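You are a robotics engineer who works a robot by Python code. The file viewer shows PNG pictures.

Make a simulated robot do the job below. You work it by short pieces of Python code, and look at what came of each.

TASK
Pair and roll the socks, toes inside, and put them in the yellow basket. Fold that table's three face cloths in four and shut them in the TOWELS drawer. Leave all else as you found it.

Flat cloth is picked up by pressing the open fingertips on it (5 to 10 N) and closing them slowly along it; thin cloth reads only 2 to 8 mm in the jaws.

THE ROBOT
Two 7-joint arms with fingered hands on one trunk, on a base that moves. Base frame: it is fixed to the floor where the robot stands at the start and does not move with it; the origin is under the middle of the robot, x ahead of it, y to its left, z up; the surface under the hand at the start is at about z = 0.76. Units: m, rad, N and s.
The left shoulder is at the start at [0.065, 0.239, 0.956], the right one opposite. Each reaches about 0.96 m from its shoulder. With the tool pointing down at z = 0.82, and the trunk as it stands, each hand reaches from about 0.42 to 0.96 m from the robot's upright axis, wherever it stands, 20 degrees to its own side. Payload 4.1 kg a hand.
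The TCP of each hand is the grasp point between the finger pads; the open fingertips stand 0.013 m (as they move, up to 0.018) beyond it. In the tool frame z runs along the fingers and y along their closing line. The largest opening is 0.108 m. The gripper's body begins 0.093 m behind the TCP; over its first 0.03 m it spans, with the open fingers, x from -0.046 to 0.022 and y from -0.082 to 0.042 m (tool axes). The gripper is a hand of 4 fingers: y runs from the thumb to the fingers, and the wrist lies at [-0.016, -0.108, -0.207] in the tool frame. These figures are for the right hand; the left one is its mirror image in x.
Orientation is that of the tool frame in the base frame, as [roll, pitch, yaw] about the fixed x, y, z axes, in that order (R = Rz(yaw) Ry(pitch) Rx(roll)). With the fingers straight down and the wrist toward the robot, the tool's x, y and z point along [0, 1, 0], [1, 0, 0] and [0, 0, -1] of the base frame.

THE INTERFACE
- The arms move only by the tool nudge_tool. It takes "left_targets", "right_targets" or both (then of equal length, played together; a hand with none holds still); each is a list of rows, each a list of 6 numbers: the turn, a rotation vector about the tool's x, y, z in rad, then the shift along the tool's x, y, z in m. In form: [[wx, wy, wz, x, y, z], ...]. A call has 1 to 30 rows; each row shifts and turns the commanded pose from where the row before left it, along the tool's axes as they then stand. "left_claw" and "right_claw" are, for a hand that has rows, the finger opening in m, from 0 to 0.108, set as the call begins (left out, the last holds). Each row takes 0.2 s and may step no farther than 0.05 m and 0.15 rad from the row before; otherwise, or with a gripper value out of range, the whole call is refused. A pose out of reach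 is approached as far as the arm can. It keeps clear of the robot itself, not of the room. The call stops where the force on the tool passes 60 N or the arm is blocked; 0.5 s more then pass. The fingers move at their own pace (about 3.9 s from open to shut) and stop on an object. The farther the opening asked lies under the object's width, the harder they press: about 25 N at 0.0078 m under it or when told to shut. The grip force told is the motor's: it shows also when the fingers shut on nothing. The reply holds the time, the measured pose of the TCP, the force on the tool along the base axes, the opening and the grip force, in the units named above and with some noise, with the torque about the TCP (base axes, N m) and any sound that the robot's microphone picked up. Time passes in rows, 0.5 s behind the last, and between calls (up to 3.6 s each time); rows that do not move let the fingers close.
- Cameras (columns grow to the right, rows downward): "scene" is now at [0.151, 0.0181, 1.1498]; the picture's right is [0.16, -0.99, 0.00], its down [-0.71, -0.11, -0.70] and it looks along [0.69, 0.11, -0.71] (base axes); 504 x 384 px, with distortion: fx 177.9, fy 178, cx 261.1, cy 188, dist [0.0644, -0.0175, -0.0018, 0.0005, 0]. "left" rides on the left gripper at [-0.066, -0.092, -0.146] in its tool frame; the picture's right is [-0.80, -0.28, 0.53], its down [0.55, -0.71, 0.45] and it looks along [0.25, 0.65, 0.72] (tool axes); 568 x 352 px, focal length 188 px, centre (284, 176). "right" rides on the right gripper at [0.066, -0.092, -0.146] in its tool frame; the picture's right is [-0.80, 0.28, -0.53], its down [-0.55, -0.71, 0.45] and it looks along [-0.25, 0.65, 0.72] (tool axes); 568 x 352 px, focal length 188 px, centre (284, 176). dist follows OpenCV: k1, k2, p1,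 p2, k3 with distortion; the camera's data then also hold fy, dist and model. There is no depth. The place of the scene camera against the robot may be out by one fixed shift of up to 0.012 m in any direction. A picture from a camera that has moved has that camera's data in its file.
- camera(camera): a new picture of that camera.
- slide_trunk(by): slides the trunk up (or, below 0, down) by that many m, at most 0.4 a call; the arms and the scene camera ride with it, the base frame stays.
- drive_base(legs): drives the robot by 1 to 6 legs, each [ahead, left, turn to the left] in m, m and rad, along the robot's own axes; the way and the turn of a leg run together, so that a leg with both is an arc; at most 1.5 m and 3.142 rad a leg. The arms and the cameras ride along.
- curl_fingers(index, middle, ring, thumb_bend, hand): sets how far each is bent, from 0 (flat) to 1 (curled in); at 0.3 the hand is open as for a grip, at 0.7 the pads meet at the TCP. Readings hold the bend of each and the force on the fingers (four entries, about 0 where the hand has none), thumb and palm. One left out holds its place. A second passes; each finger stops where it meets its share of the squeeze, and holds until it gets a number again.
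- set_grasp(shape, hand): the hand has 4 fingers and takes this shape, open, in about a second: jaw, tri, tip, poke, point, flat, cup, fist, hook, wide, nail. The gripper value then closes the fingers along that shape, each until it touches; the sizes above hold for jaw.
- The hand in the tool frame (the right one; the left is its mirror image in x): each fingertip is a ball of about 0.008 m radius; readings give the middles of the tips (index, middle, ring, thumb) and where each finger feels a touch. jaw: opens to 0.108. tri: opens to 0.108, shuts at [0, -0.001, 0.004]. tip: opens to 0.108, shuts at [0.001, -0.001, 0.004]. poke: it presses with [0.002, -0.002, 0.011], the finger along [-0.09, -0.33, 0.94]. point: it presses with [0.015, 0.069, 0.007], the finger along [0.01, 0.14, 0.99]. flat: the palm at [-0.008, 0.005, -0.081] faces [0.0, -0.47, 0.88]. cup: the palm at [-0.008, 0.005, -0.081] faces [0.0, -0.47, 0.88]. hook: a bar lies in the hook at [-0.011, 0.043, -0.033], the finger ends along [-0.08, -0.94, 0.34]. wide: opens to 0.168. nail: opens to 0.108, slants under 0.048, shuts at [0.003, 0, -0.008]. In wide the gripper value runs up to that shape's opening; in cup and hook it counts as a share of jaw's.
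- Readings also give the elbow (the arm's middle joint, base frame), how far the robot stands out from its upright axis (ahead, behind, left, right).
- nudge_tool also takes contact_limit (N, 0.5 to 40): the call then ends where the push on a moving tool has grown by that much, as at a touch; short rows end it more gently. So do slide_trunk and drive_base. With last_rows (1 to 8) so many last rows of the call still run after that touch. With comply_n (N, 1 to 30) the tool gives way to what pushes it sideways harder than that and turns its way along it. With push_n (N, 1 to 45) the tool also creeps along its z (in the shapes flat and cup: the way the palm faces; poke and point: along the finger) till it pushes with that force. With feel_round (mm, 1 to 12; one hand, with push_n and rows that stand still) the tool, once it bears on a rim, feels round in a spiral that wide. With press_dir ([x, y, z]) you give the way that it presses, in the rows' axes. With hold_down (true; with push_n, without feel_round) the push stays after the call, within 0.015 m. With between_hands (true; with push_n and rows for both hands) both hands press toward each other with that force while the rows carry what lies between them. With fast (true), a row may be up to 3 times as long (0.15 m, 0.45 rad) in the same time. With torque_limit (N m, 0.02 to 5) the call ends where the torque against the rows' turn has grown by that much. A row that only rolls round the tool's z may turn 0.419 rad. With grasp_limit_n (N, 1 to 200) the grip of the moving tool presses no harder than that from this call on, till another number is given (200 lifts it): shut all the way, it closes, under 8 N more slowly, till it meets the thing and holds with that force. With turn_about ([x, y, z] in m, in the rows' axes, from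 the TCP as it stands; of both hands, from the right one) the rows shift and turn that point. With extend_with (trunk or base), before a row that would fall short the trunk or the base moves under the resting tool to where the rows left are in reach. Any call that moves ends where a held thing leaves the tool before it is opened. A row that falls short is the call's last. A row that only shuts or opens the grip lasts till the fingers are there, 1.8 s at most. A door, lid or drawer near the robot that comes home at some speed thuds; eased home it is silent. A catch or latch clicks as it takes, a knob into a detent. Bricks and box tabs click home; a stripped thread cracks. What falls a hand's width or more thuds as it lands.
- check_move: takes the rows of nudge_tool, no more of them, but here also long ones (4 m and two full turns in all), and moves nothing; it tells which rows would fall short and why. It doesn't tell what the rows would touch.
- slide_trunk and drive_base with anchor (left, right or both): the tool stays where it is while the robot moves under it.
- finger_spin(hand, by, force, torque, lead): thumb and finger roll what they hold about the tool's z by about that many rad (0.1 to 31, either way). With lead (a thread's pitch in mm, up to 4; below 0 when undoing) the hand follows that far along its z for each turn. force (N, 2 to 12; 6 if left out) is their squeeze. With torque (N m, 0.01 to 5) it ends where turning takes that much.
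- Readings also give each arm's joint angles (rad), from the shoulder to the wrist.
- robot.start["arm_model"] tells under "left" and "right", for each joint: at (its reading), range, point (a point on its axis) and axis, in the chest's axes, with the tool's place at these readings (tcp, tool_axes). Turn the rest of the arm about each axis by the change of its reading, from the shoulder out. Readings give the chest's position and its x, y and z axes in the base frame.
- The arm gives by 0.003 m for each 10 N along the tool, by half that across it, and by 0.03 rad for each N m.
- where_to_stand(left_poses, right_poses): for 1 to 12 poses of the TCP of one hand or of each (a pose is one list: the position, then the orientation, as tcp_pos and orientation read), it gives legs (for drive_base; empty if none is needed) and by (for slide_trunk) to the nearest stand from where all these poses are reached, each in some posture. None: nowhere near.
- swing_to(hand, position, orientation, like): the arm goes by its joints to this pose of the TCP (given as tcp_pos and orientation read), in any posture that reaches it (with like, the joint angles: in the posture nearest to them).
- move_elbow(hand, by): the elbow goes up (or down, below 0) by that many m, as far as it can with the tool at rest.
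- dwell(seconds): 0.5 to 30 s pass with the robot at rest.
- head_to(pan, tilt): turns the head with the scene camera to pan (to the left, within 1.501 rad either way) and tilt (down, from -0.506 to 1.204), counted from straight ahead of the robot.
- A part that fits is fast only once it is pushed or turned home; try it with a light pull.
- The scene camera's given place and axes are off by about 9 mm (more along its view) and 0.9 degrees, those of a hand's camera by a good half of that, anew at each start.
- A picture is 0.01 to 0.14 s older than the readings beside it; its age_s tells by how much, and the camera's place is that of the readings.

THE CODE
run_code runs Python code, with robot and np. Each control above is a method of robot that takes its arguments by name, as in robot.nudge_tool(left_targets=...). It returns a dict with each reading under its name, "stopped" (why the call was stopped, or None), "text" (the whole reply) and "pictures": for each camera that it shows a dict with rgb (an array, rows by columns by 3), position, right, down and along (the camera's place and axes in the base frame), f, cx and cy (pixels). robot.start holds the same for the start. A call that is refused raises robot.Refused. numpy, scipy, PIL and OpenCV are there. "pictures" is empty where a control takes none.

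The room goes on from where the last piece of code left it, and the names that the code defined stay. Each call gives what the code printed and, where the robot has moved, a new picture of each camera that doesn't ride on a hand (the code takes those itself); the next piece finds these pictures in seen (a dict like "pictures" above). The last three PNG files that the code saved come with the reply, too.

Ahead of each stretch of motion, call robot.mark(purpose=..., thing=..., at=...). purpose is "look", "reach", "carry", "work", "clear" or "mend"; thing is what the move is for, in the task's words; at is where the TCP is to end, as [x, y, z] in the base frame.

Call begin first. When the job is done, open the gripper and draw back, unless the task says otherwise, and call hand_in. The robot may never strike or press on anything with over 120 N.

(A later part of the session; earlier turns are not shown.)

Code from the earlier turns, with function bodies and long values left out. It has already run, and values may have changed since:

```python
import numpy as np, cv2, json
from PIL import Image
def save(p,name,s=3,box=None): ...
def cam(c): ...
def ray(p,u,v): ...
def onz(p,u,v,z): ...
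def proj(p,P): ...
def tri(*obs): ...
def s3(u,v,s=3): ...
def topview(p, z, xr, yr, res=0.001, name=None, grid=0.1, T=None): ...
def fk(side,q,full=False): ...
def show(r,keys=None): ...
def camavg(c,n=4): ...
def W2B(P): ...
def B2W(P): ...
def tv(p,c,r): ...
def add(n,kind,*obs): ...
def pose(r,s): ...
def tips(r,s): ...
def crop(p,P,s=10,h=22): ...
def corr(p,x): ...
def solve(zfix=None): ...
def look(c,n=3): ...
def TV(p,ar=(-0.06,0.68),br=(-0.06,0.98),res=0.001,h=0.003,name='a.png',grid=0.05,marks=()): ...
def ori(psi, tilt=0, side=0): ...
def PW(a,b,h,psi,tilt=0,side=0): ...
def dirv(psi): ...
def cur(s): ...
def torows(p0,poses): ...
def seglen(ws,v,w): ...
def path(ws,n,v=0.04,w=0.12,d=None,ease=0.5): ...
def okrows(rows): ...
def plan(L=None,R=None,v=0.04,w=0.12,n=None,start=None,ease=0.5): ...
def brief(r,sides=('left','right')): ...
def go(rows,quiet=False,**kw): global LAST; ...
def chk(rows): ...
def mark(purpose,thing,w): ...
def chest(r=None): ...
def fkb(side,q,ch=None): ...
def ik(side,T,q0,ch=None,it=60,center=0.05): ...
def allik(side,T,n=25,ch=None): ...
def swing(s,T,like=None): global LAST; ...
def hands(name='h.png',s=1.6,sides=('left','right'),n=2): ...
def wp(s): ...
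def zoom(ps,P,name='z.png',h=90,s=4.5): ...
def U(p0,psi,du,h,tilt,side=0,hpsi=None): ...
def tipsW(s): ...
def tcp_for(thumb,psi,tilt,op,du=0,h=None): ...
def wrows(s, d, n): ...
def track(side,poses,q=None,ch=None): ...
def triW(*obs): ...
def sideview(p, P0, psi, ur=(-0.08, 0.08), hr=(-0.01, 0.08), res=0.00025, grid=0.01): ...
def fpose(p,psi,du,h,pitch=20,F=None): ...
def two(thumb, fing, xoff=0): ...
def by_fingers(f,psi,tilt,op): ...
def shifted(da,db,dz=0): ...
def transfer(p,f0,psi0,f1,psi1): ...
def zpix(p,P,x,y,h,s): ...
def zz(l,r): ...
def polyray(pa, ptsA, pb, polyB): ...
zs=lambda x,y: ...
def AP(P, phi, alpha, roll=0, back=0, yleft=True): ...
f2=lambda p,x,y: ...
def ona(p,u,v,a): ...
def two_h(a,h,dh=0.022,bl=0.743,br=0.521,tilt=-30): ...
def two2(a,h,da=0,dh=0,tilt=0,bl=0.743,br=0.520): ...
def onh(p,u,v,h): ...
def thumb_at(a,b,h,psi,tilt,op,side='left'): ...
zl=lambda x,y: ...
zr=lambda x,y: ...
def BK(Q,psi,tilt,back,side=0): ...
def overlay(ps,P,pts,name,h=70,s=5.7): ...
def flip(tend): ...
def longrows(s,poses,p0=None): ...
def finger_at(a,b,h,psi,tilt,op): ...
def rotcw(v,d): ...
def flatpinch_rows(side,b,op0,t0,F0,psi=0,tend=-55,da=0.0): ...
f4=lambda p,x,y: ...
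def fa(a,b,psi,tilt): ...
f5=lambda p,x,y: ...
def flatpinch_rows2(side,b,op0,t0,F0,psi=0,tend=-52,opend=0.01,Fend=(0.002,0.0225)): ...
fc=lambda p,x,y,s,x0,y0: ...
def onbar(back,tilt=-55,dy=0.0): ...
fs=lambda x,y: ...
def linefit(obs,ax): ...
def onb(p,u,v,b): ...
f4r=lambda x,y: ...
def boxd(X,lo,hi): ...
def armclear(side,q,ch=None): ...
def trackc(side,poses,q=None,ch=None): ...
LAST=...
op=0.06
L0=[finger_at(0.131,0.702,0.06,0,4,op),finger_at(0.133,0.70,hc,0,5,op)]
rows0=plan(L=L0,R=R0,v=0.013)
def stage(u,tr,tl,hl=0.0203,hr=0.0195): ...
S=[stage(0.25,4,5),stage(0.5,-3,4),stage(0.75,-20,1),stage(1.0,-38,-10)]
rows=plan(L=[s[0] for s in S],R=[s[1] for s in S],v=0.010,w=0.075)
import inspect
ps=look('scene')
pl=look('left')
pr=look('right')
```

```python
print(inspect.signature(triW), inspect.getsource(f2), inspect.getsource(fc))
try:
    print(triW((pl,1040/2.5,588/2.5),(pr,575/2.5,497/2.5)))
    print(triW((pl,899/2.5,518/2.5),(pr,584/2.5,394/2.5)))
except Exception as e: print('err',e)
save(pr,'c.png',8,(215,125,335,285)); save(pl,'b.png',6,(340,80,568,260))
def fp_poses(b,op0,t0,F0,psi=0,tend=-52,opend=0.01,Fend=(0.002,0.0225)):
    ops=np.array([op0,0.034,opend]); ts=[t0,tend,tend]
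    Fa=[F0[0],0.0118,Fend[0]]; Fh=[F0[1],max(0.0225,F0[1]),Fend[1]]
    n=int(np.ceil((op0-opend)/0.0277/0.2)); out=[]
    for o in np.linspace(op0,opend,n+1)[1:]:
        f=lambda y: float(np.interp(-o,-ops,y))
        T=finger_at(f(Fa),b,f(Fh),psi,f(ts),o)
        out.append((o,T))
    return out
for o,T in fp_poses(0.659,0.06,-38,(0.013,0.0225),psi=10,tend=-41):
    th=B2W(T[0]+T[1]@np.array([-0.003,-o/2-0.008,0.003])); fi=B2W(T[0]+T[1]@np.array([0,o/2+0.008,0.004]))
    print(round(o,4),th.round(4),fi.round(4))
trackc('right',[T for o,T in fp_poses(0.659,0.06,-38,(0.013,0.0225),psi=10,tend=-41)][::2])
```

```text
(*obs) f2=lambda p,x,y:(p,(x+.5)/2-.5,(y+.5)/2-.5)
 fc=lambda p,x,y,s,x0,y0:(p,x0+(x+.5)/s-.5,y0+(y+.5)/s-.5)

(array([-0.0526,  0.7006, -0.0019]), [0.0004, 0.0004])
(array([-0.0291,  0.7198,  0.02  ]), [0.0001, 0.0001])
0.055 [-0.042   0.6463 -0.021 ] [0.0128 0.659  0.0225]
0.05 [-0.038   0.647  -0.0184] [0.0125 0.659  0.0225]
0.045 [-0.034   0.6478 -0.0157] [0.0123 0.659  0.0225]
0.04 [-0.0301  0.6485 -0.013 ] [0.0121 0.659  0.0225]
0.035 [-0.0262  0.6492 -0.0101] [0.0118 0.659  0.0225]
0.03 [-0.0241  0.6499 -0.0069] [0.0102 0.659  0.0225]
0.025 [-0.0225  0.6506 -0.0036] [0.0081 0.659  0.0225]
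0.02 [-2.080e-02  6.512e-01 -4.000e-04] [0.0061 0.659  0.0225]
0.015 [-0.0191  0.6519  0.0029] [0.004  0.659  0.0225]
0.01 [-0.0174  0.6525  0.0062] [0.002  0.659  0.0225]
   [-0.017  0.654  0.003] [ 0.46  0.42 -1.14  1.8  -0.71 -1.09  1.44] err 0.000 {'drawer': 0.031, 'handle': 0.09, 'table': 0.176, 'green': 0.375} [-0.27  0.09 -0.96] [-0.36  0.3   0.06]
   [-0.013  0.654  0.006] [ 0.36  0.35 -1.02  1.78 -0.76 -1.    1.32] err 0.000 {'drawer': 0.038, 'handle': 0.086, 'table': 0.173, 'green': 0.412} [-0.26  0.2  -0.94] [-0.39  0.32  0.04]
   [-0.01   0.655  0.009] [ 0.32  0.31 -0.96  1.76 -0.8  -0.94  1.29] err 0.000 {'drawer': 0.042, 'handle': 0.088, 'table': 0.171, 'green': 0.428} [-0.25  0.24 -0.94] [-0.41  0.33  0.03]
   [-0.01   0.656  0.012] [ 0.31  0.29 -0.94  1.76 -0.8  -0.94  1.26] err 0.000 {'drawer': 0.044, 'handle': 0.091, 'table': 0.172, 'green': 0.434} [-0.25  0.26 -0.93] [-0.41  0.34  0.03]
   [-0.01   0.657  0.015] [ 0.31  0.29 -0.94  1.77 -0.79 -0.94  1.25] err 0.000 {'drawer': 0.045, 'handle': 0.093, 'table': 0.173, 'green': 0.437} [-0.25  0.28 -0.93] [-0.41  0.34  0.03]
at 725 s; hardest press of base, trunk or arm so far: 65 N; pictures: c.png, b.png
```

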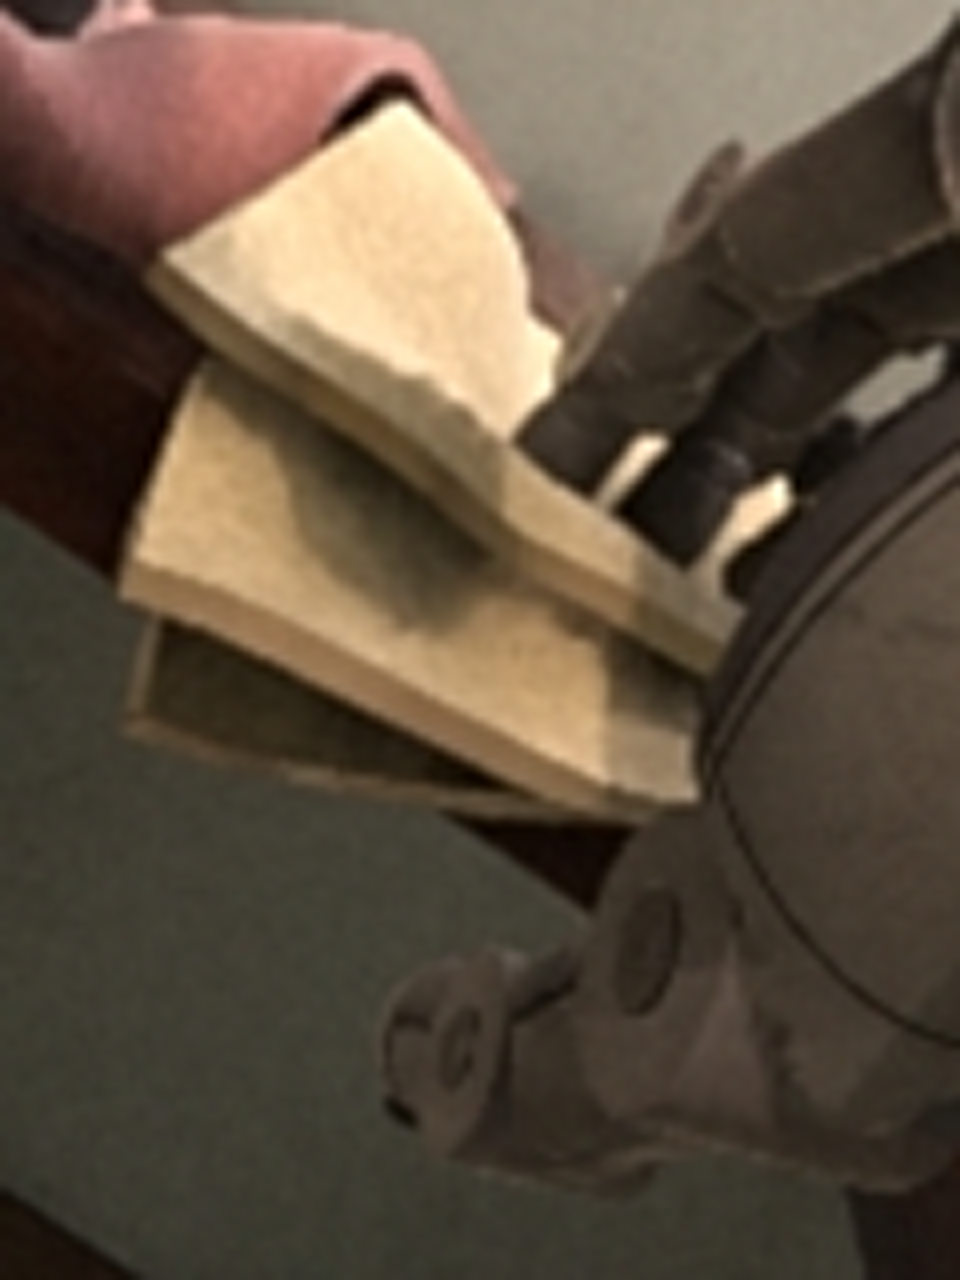

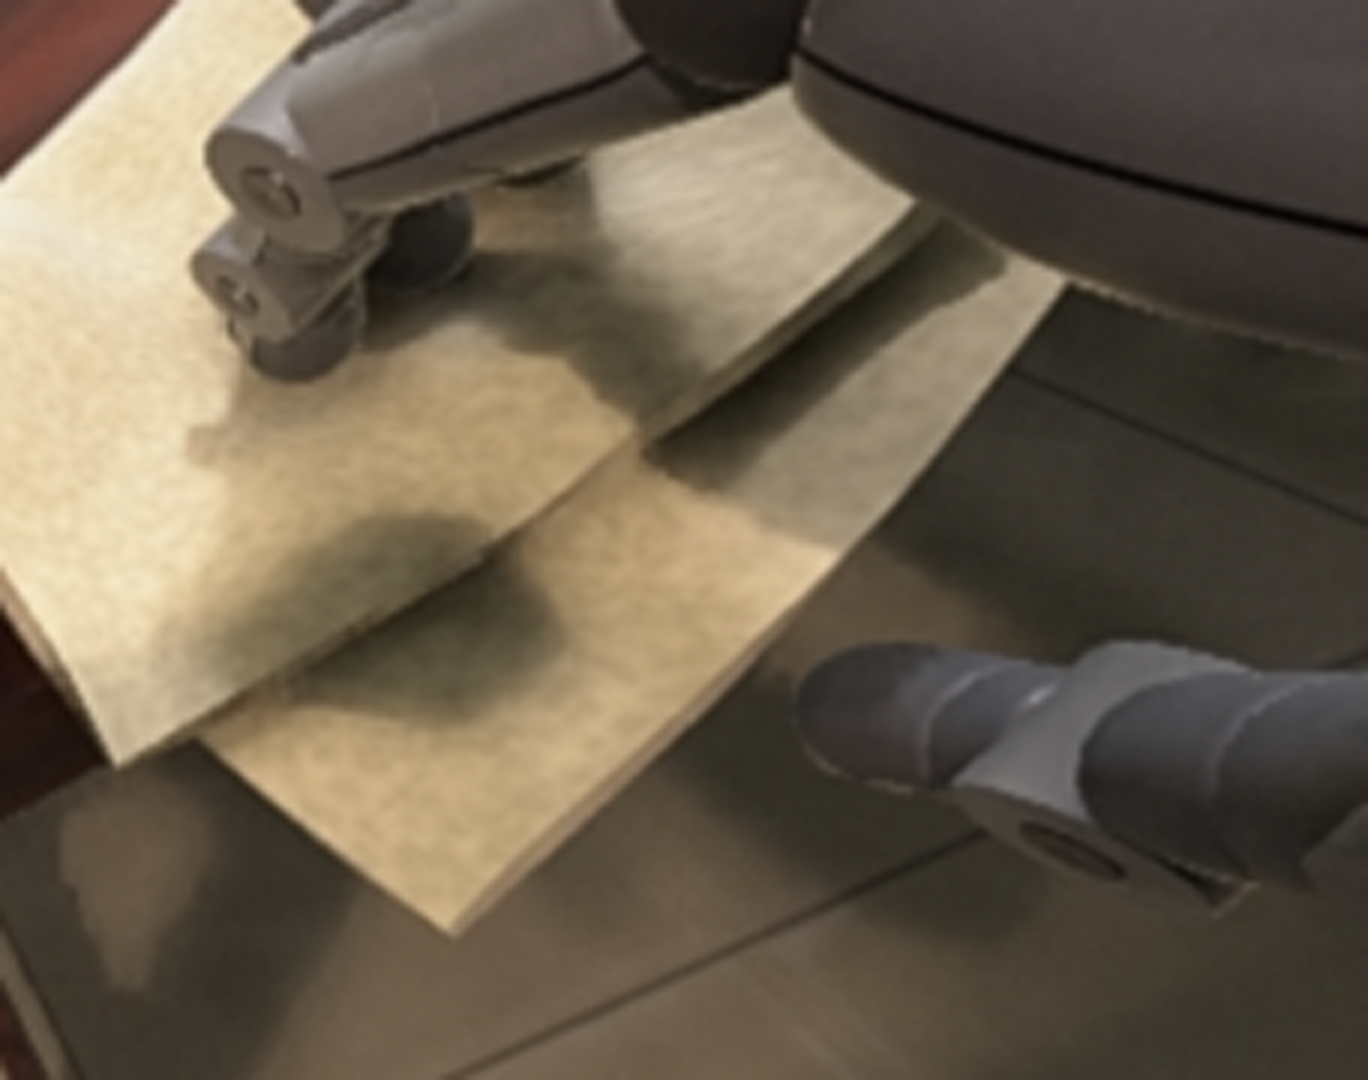

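```python
mark('reach','yellow face cloth',(-0.01,0.657,0.015))
rows={'right_targets':flatpinch_rows2('right',0.659,0.06,-38,(0.013,0.023),psi=10,tend=-41,Fend=(0.002,0.0235))}
go(rows,right_claw=0.0)
print(tipsW('right').round(4))
pl=look('left'); pr=look('right'); save(pl,'b.png',2.5); save(pr,'c.png',2.5)
```

```text
t 728.4 stopped: None
  right W [-0.0099  0.6571  0.0186] psi 10.2 tilt -41.0 side -0.2 F [-0.8, 1.7, 3.0] open 0.0006 grip 24.3 ff [0.0, 0.0, 0.1, 0.0, 0.0, 0.0] q [0.78, 0.56, -1.51, 1.83, -0.61, -1.31, 1.78]
  extra {'left_mean force': [1.19, -1.34, 4.45], 'right_mean force': [-0.14, 1.44, 2.78], "right joints allow a turn about the tool's z of": [0.524, -3.665], 'hardest press of base, trunk or arm so far': '65 N', 'stops so far': 2}
[[-0.0015  0.6676  0.0193]
 [ 0.0016  0.6482  0.0206]
 [-0.0032  0.6302  0.0199]
 [-0.0194  0.6548  0.0074]]
at 728 s; hardest press of base, trunk or arm so far: 65 N; pictures: scene, b.png, c.png
```

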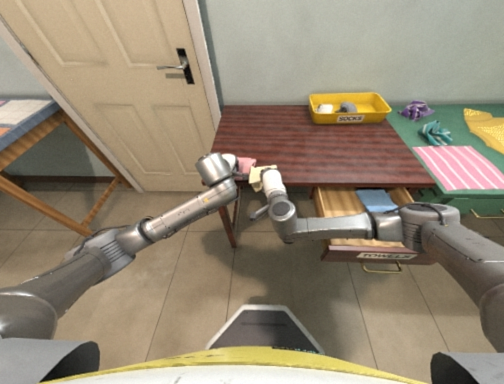

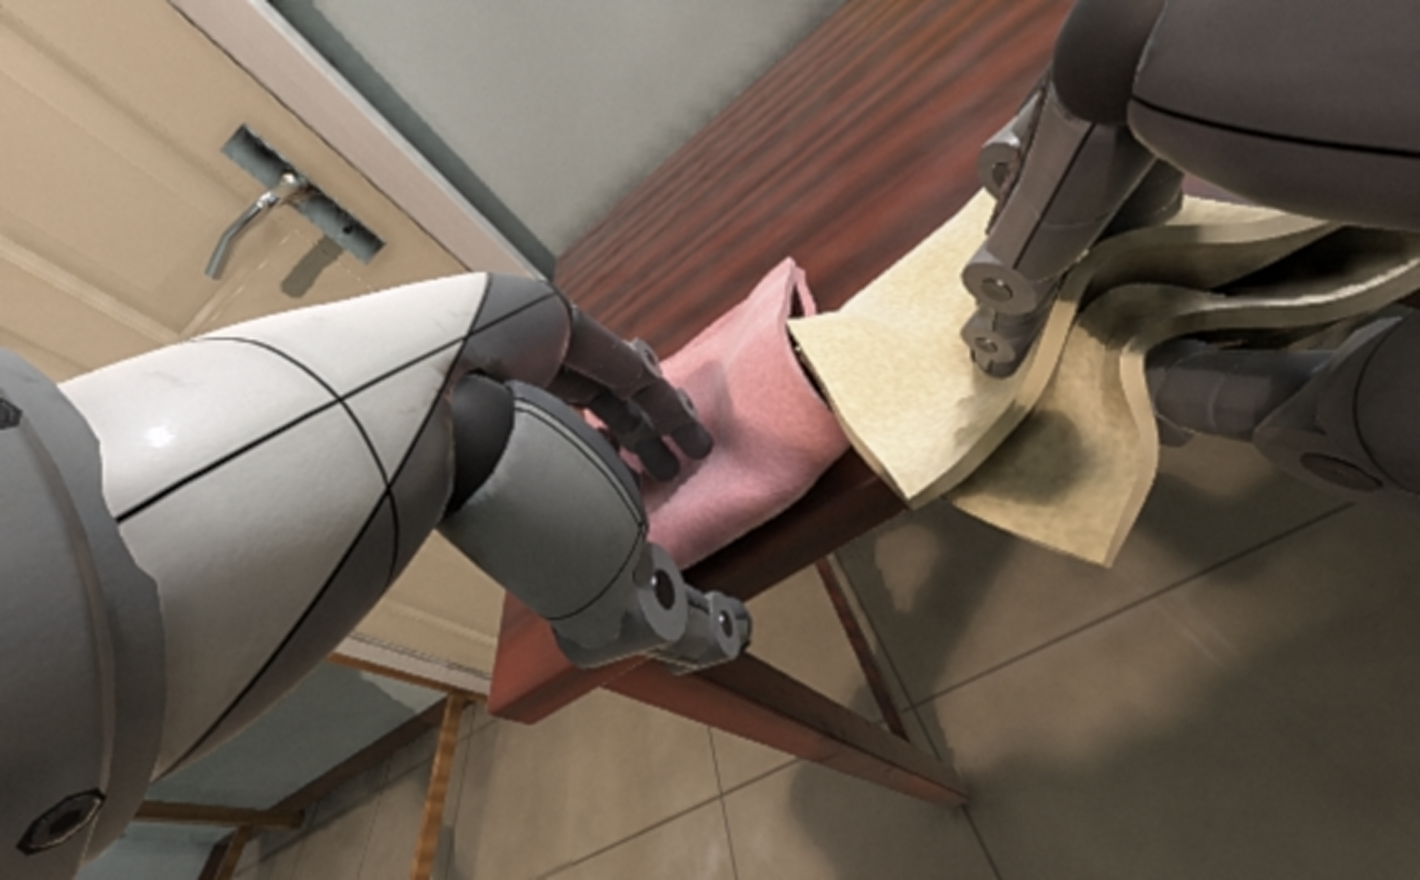

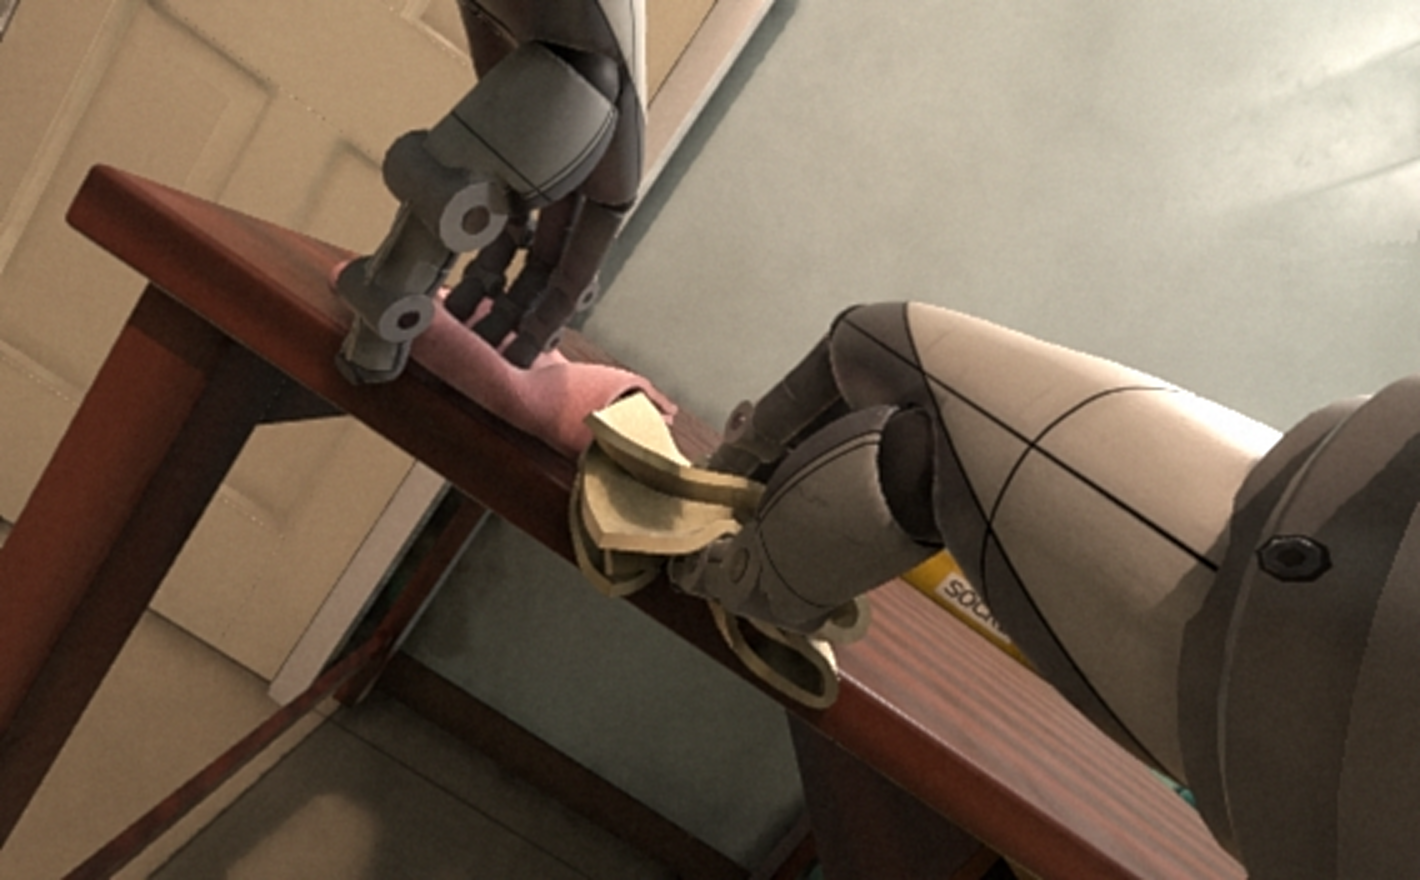

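```python
pl=look('left',6); pr=look('right',6)
def sv(p,name,s,box,g=0.7):
    im=p['rgb'][box[1]:box[3],box[0]:box[2]].astype(np.float32)
    im=cv2.resize(im,None,fx=s,fy=s,interpolation=cv2.INTER_CUBIC)
    lo,hi=np.percentile(im,[0.5,99.7]); im=np.clip((im-lo)/(hi-lo),0,1)**g*255
    Image.fromarray(im.astype(np.uint8)).save(name)
sv(pr,'c.png',9,(215,150,365,295)); sv(pl,'b.png',6,(300,60,568,250))
print(LAST['text'])
```

```text
time_s: 728.4
left_tcp_pos: [0.7413, 0.8898, 0.7972]
left_orientation: [2.971, 0.0, 1.402]
left_wrist_force: [0.8, -1.0, 4.8]
left_mean force: [1.19, -1.34, 4.45]
left_torque: [0.45, -0.3, -0.02]
left_opening: 0.0603
left_grasp_force: 0.1
left_shape: jaw
left_bend: [0.48, 0.48, 0.48, 0.47]
left_finger forces: [0.0, 0.1, 0.0, 0.0, 0.0, 0.0]
left_fingertips: [[-0.0095, 0.037, 0.0041], [0.0084, 0.038, 0.0045], [0.0271, 0.0391, -0.0006], [0.0044, -0.0382, 0.0026]]
left_joint angles: [0.527, 0.531, -0.836, 1.981, 0.051, -1.445, 1.066]
left_elbow: [0.447, 1.211, 0.877]
right_tcp_pos: [0.7015, 0.7709, 0.7976]
right_orientation: [2.426, 0.003, 1.584]
right_wrist_force: [-0.8, 1.7, 3.0]
right_mean force: [-0.14, 1.44, 2.78]
right_torque: [0.19, -0.71, -0.17]
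right_opening: 0.0006
right_grasp_force: 24.3
right_shape: jaw
right_bend: [0.67, 0.68, 0.71, 0.67]
right_finger forces: [0.0, 0.0, 0.1, 0.0, 0.0, 0.0]
right_fingertips: [[0.0089, 0.0081, 0.0061], [-0.0108, 0.0087, 0.0049], [-0.0277, 0.0022, 0.0003], [-0.0006, -0.0147, 0.0021]]
right_joint angles: [0.778, 0.56, -1.51, 1.831, -0.614, -1.309, 1.782]
right_elbow: [0.382, 0.436, 0.927]
right joints allow a turn about the tool's z of: [0.524, -3.665]
trunk travel left (down, up): [-0.663, 0.277]
robot x, y, heading: [0.0952, 0.8733, -0.164]
stands out: [0.7, 0.29, 0.47, 0.45]
chest position: [0.1, 0.8702, 1.1567]
chest axes: [[0.9864, -0.1641, -0.0027], [0.1641, 0.9864, 0.0], [0.0026, -0.0004, 1.0]]
head pan, tilt: [0.002, 0.899]
hardest press of base, trunk or arm so far: 65 N
stops so far: 2
at 728 s; hardest press of base, trunk or arm so far: 65 N; pictures: c.png, b.png
```

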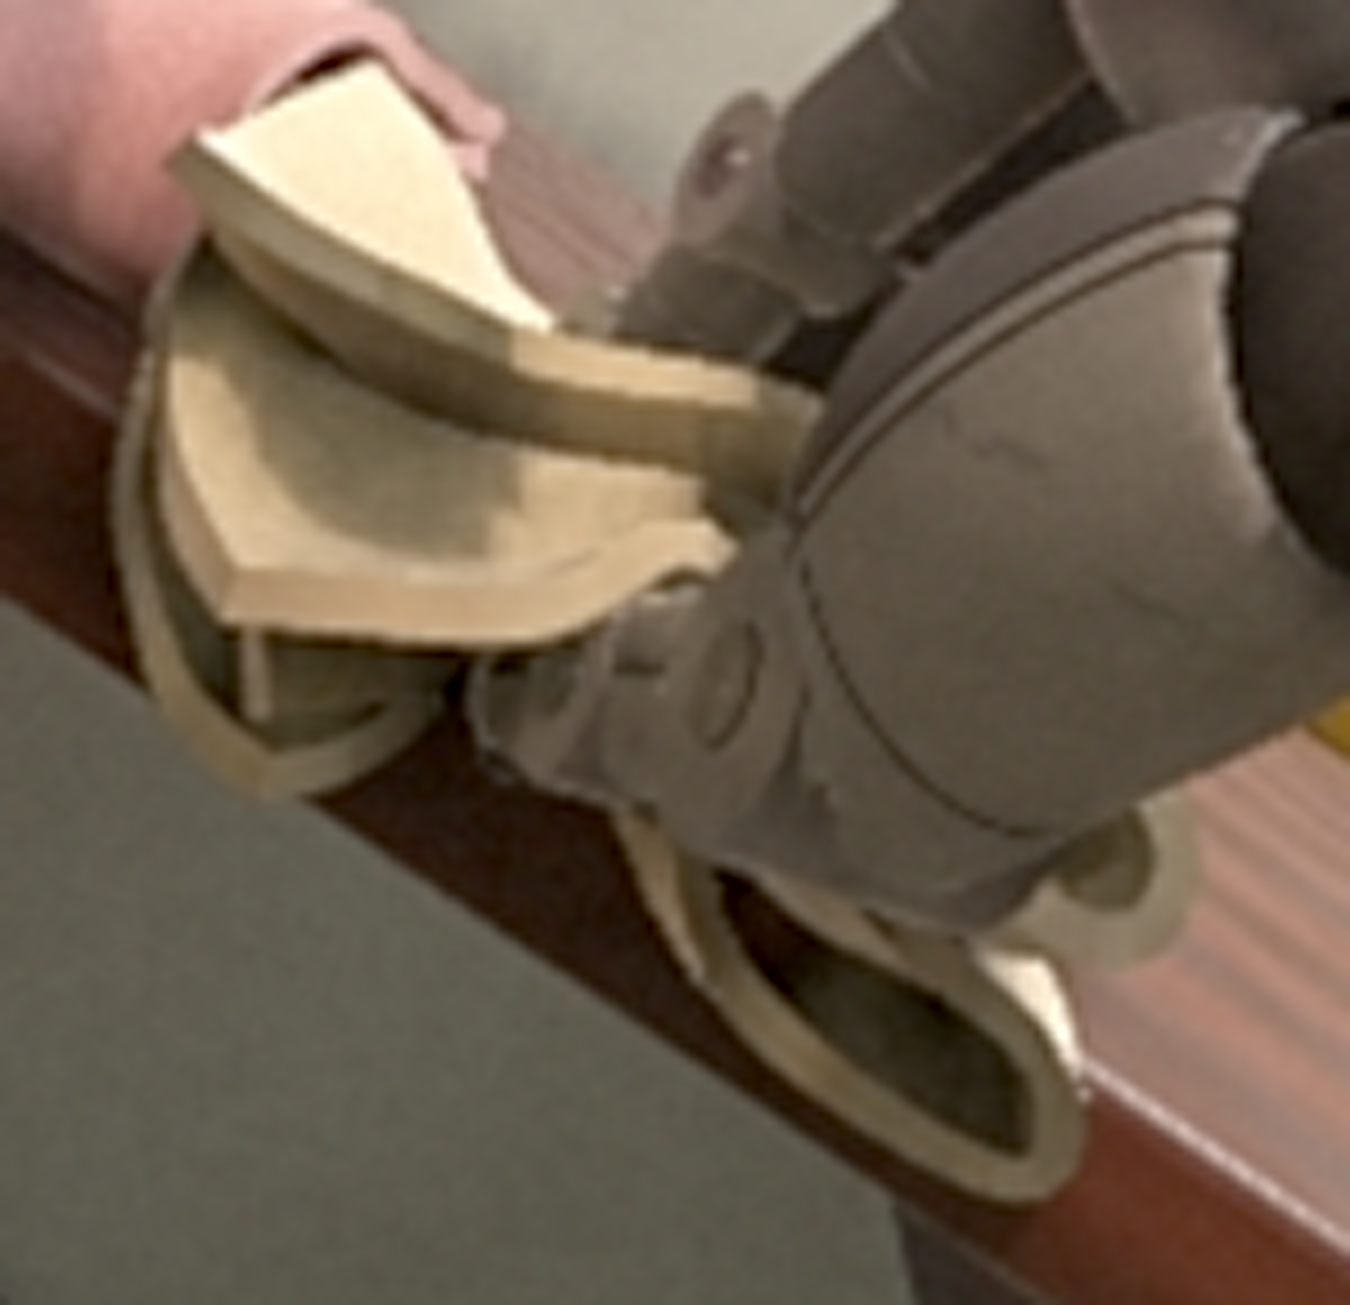

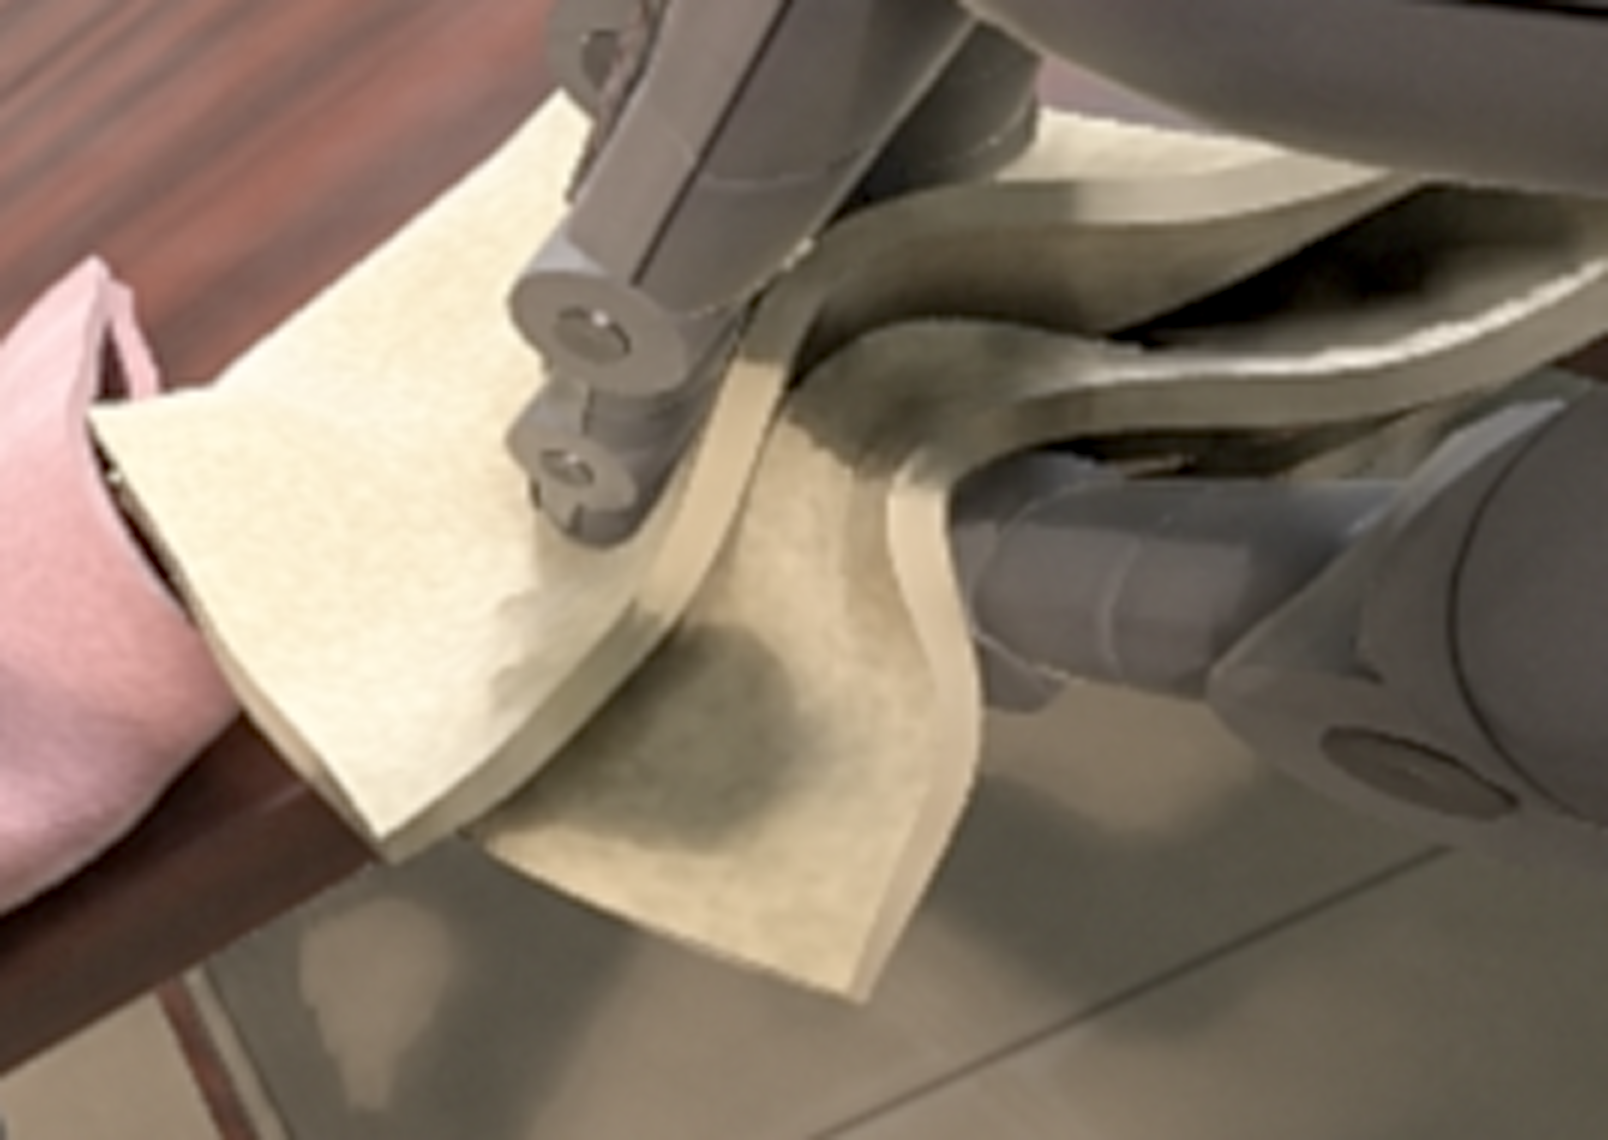

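```python
def camW(side,T): return B2W(T[0]+T[1]@np.array([-0.066 if side=='left' else 0.066,-0.092,-0.146]))
Lp=[finger_at(0.048+(0.013-0.048)*t,0.781,0.0203,-0.4-5*t,-10-32*t,0.06) for t in (0.33,0.67,1.0)]
r0=wp('right')
Rp=[PW(r0[0]-0.026*t,r0[1],r0[2]+0.006*t,10,-41+3*t) for t in (0.33,0.67,1.0)]
for l,r in zip(Lp,Rp): print(camW('left',l).round(3),camW('right',r).round(3),np.linalg.norm(camW('left',l)-camW('right',r)).round(3))
rows=plan(L=Lp,R=Rp,v=0.012,w=0.07); chk(rows)
trackc('left',Lp); trackc('right',Rp)
```

```text
[-0.14   0.721  0.115] [-0.192  0.694  0.073] 0.072
[-0.169  0.728  0.08 ] [-0.2    0.694  0.078] 0.046
[-0.189  0.734  0.045] [-0.207  0.694  0.083] 0.058
9 rows: every row is in reach
left fingertips at the last pose, as now bent (base frame): [[0.742, 0.88, 0.797], [0.747, 0.897, 0.797], [0.75, 0.915, 0.801], [0.69, 0.907, 0.747]]
right fingertips at the last pose, as now bent (base frame): [[0.685, 0.784, 0.802], [0.686, 0.764, 0.803], [0.678, 0.746, 0.802], [0.666, 0.774, 0.791]]
   [-0.001  0.782  0.011] [ 0.38  0.51 -0.83  1.99 -0.21 -1.26  1.06] err 0.000 {'drawer': 0.289, 'handle': 0.439, 'table': 0.159, 'green': 0.711} [-0.49 -0.47 -0.74] [-0.38  1.05  0.07]
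   [-0.01   0.783  0.004] [ 0.24  0.47 -0.8   1.95 -0.5  -1.02  1.11] err 0.000 {'drawer': 0.28, 'handle': 0.427, 'table': 0.164, 'green': 0.717} [-0.36 -0.42 -0.83] [-0.44  1.04  0.04]
   [-0.018  0.784 -0.002] [ 0.11  0.43 -0.73  1.86 -0.83 -0.76  1.27] err 0.000 {'drawer': 0.274, 'handle': 0.416, 'table': 0.172, 'green': 0.724} [-0.21 -0.28 -0.94] [-0.48  1.03  0.03]
   [-0.018  0.657  0.021] [ 0.46  0.42 -1.14  1.82 -0.72 -1.11  1.42] err 0.000 {'drawer': 0.034, 'handle': 0.094, 'table': 0.183, 'green': 0.376} [-0.25  0.11 -0.96] [-0.36  0.3   0.06]
   [-0.027  0.657  0.023] [ 0.35  0.34 -1.01  1.85 -0.73 -1.05  1.25] err 0.000 {'drawer': 0.046, 'handle': 0.093, 'table': 0.192, 'green': 0.417} [-0.28  0.27 -0.92] [-0.4   0.32  0.04]
   [-0.036  0.657  0.025] [ 0.3   0.3  -0.97  1.88 -0.72 -1.05  1.17] err 0.000 {'drawer': 0.058, 'handle': 0.099, 'table': 0.201, 'green': 0.438} [-0.3   0.35 -0.89] [-0.42  0.34  0.03]
at 728 s; hardest press of base, trunk or arm so far: 65 N; pictures: scene
```

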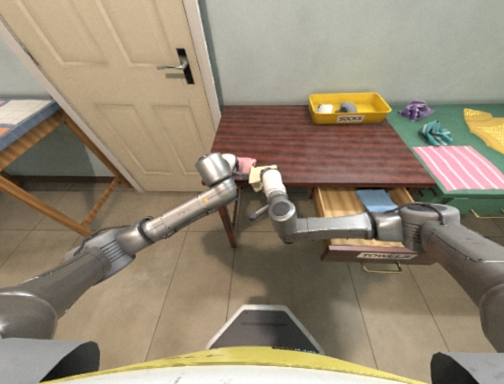

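```python
Lp=[finger_at(0.048+(0.013-0.048)*t,0.781,0.0203,ps_,-10-32*t,0.06) for t,ps_ in ((0.33,-4.5),(0.67,-8),(1.0,-8))]
Rp=[PW(r0[0]-0.026*t,r0[1],r0[2]+0.006*t,ps_,-41+3*t) for t,ps_ in ((0.33,11),(0.67,12),(1.0,12))]
for l,r in zip(Lp,Rp): print(np.linalg.norm(camW('left',l)-camW('right',r)).round(3))
rows=plan(L=Lp,R=Rp,v=0.012,w=0.07)
mark('work','pink face cloth',B2W(Lp[-1][0]))
go(rows)
print(tipsW('left').round(4)); print(tipsW('right').round(4))
pl=look('left'); pr=look('right'); save(pl,'b.png',2.5); save(pr,'c.png',2.5); ps=look('scene'); sv(ps,'a.png',10,(200,130,320,230),1)
```

```text
0.076
0.062
0.069
t 730.7 stopped: None
  left W [-0.0172  0.785  -0.0025] psi -7.6 tilt -42.1 side -0.0 F [2.1, -2.0, 5.1] open 0.0606 grip 0.1 ff [0.0, 0.1, 0.0, 0.0, 0.0, 0.0] q [0.18, 0.55, -0.83, 1.87, -0.83, -0.79, 1.4]
  right W [-0.0358  0.6573  0.0228] psi 11.9 tilt -38.2 side 0.1 F [-0.5, -0.3, -3.3] open 0.0 grip 24.5 ff [0.0, 0.1, 0.1, 0.1, 0.0, 0.0] q [0.76, 0.58, -1.51, 1.93, -0.58, -1.33, 1.73]
  extra {"left joints allow a turn about the tool's z of": [4.712, -0.698], "right joints allow a turn about the tool's z of": [1.571, -3.665], 'hardest press of base, trunk or arm so far': '65 N', 'stops so far': 2}
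[[ 0.0122  0.772   0.0196]
 [ 0.0149  0.7892  0.0196]
 [ 0.0165  0.808   0.0224]
 [-0.043   0.7929 -0.03  ]]
[[-0.0302  0.6696  0.0225]
 [-0.0239  0.6482  0.0228]
 [-0.0301  0.6305  0.0226]
 [-0.0445  0.655   0.0111]]
at 731 s; hardest press of base, trunk or arm so far: 65 N; pictures: scene, b.png, c.png, a.png
```

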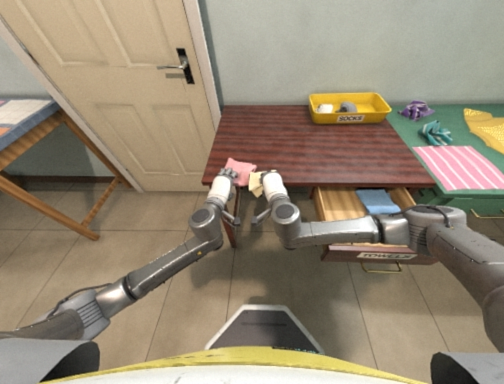

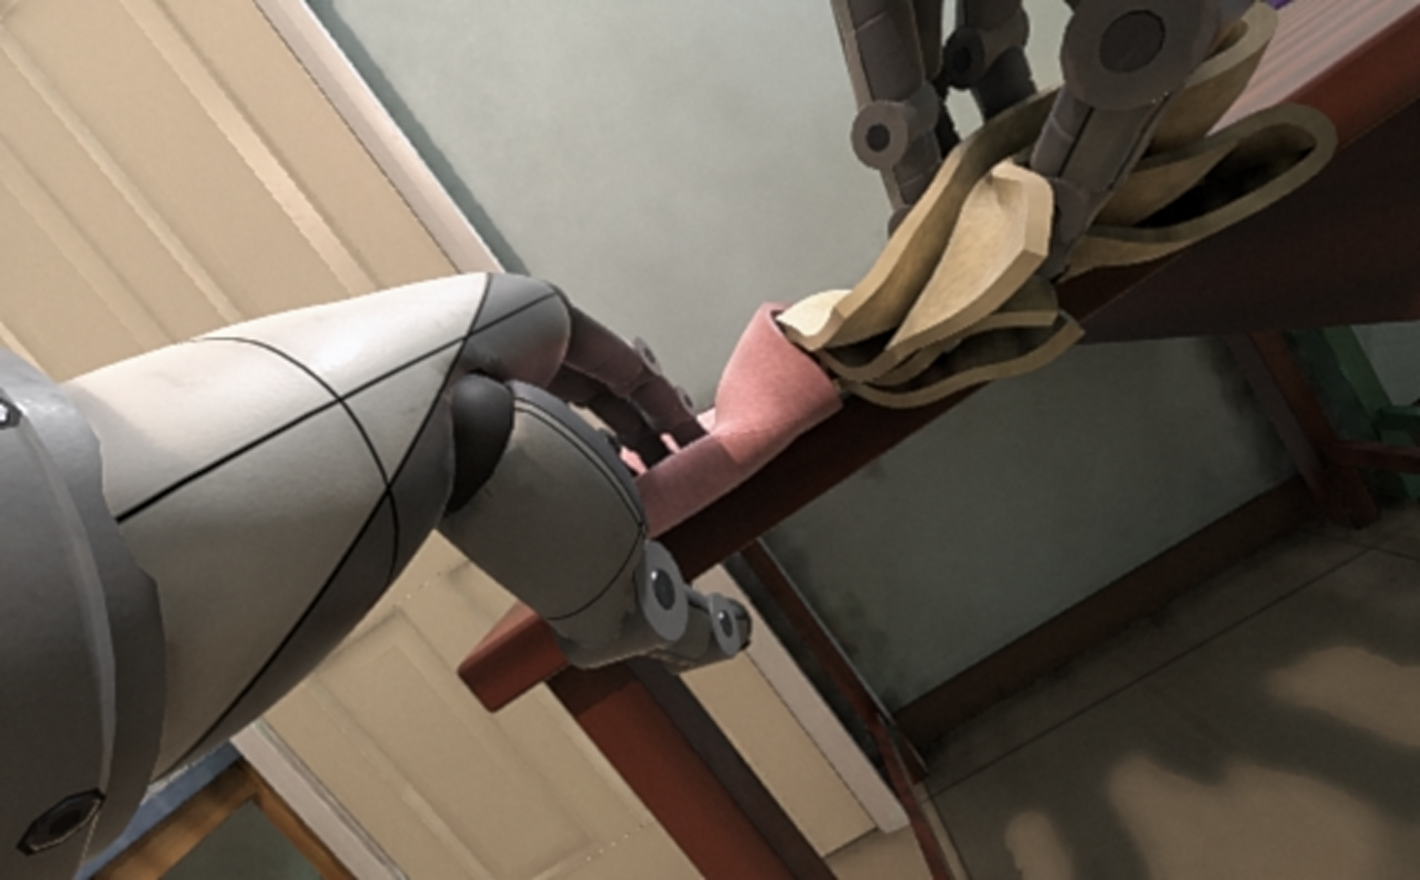

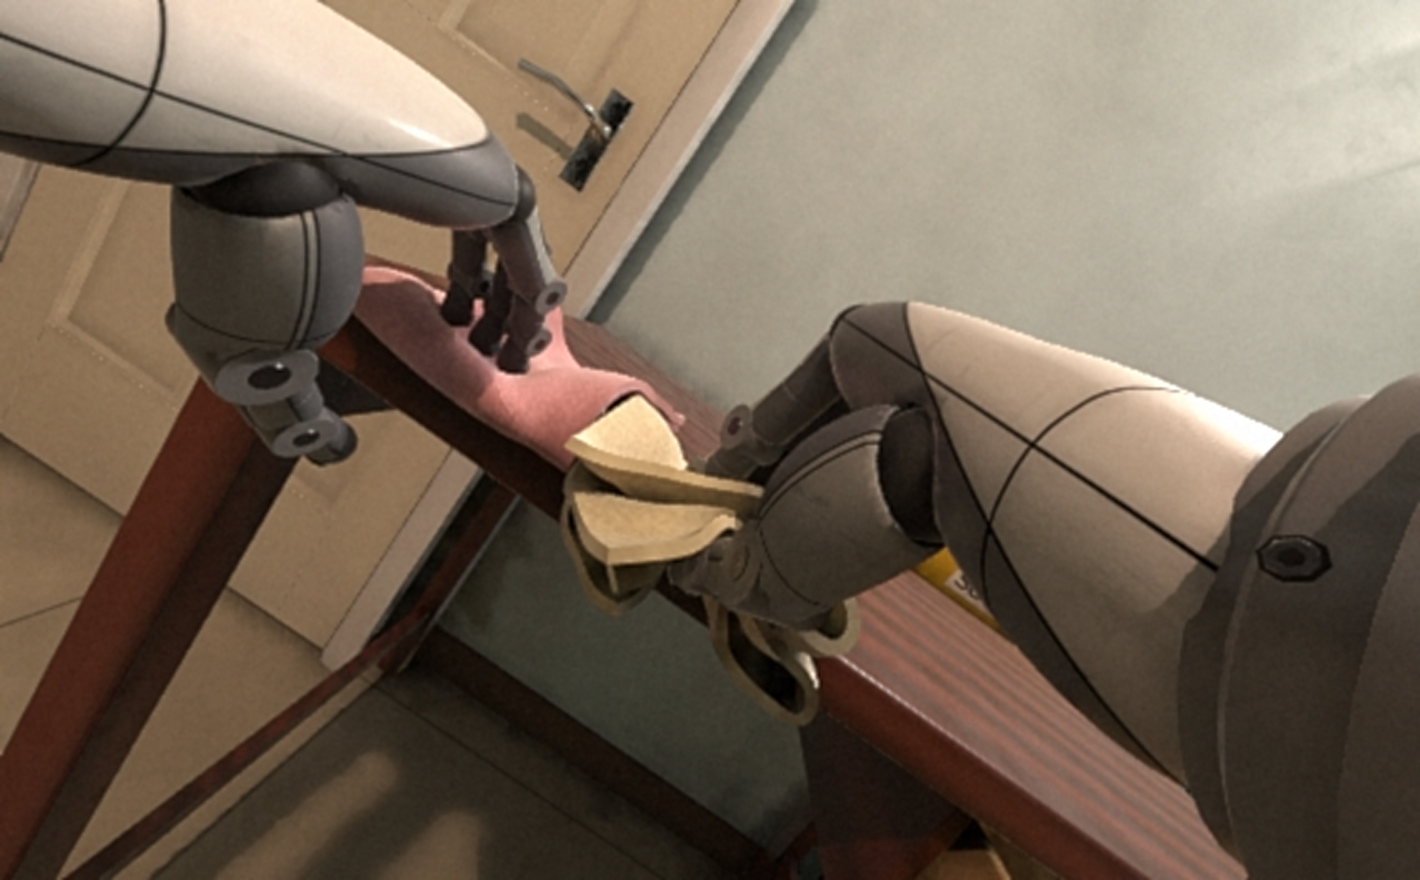

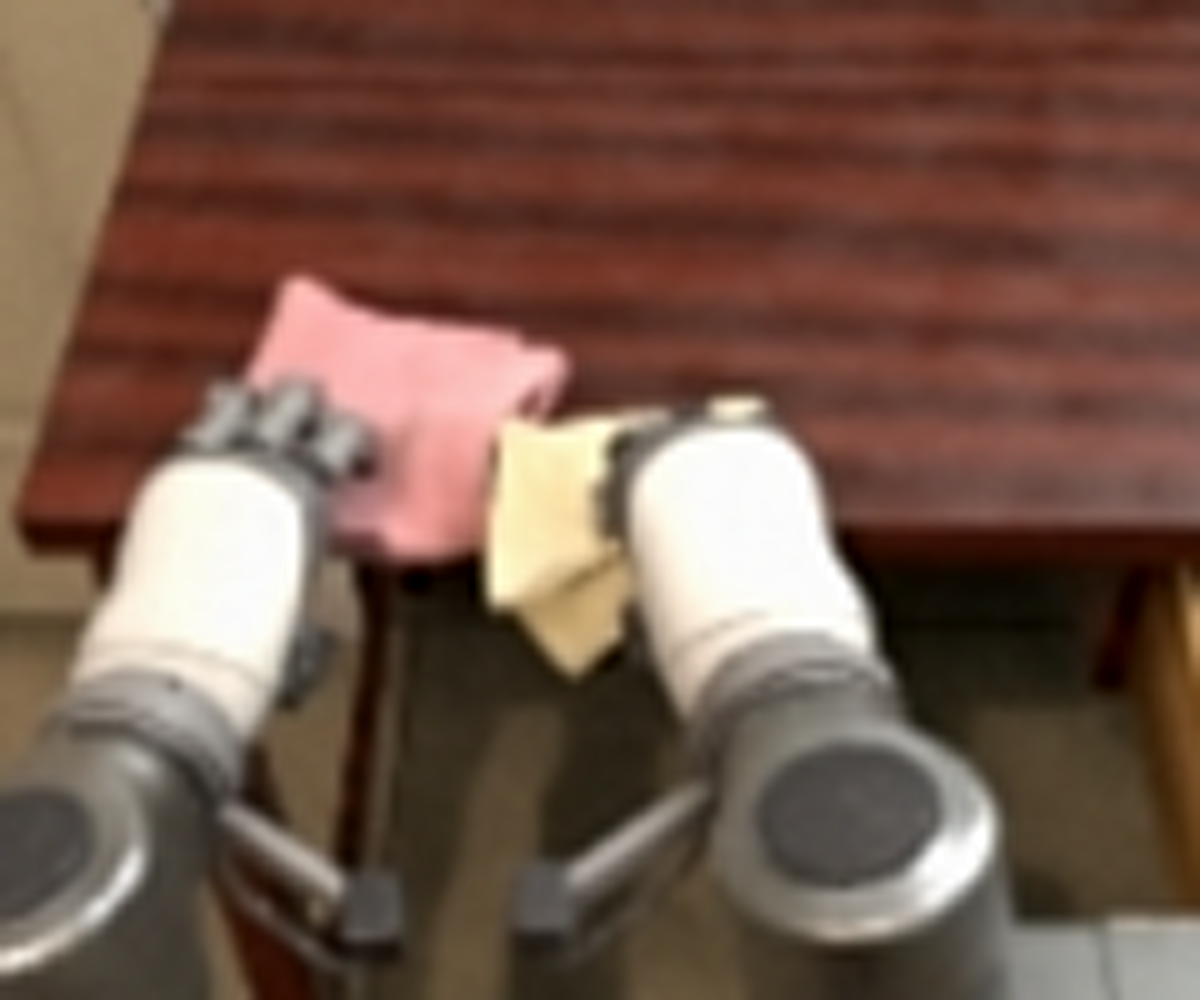

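```python
pl=look('left',6); pr=look('right',6)
sv(pl,'b.png',7,(300,20,545,180)); sv(pr,'c.png',9,(120,90,290,210))
TV(ps,(-0.1,0.16),(0.55,0.92),0.0003,0.012,'a.png',0.02)
```

```text
at 731 s; hardest press of base, trunk or arm so far: 65 N; pictures: b.png, c.png, a.png
```

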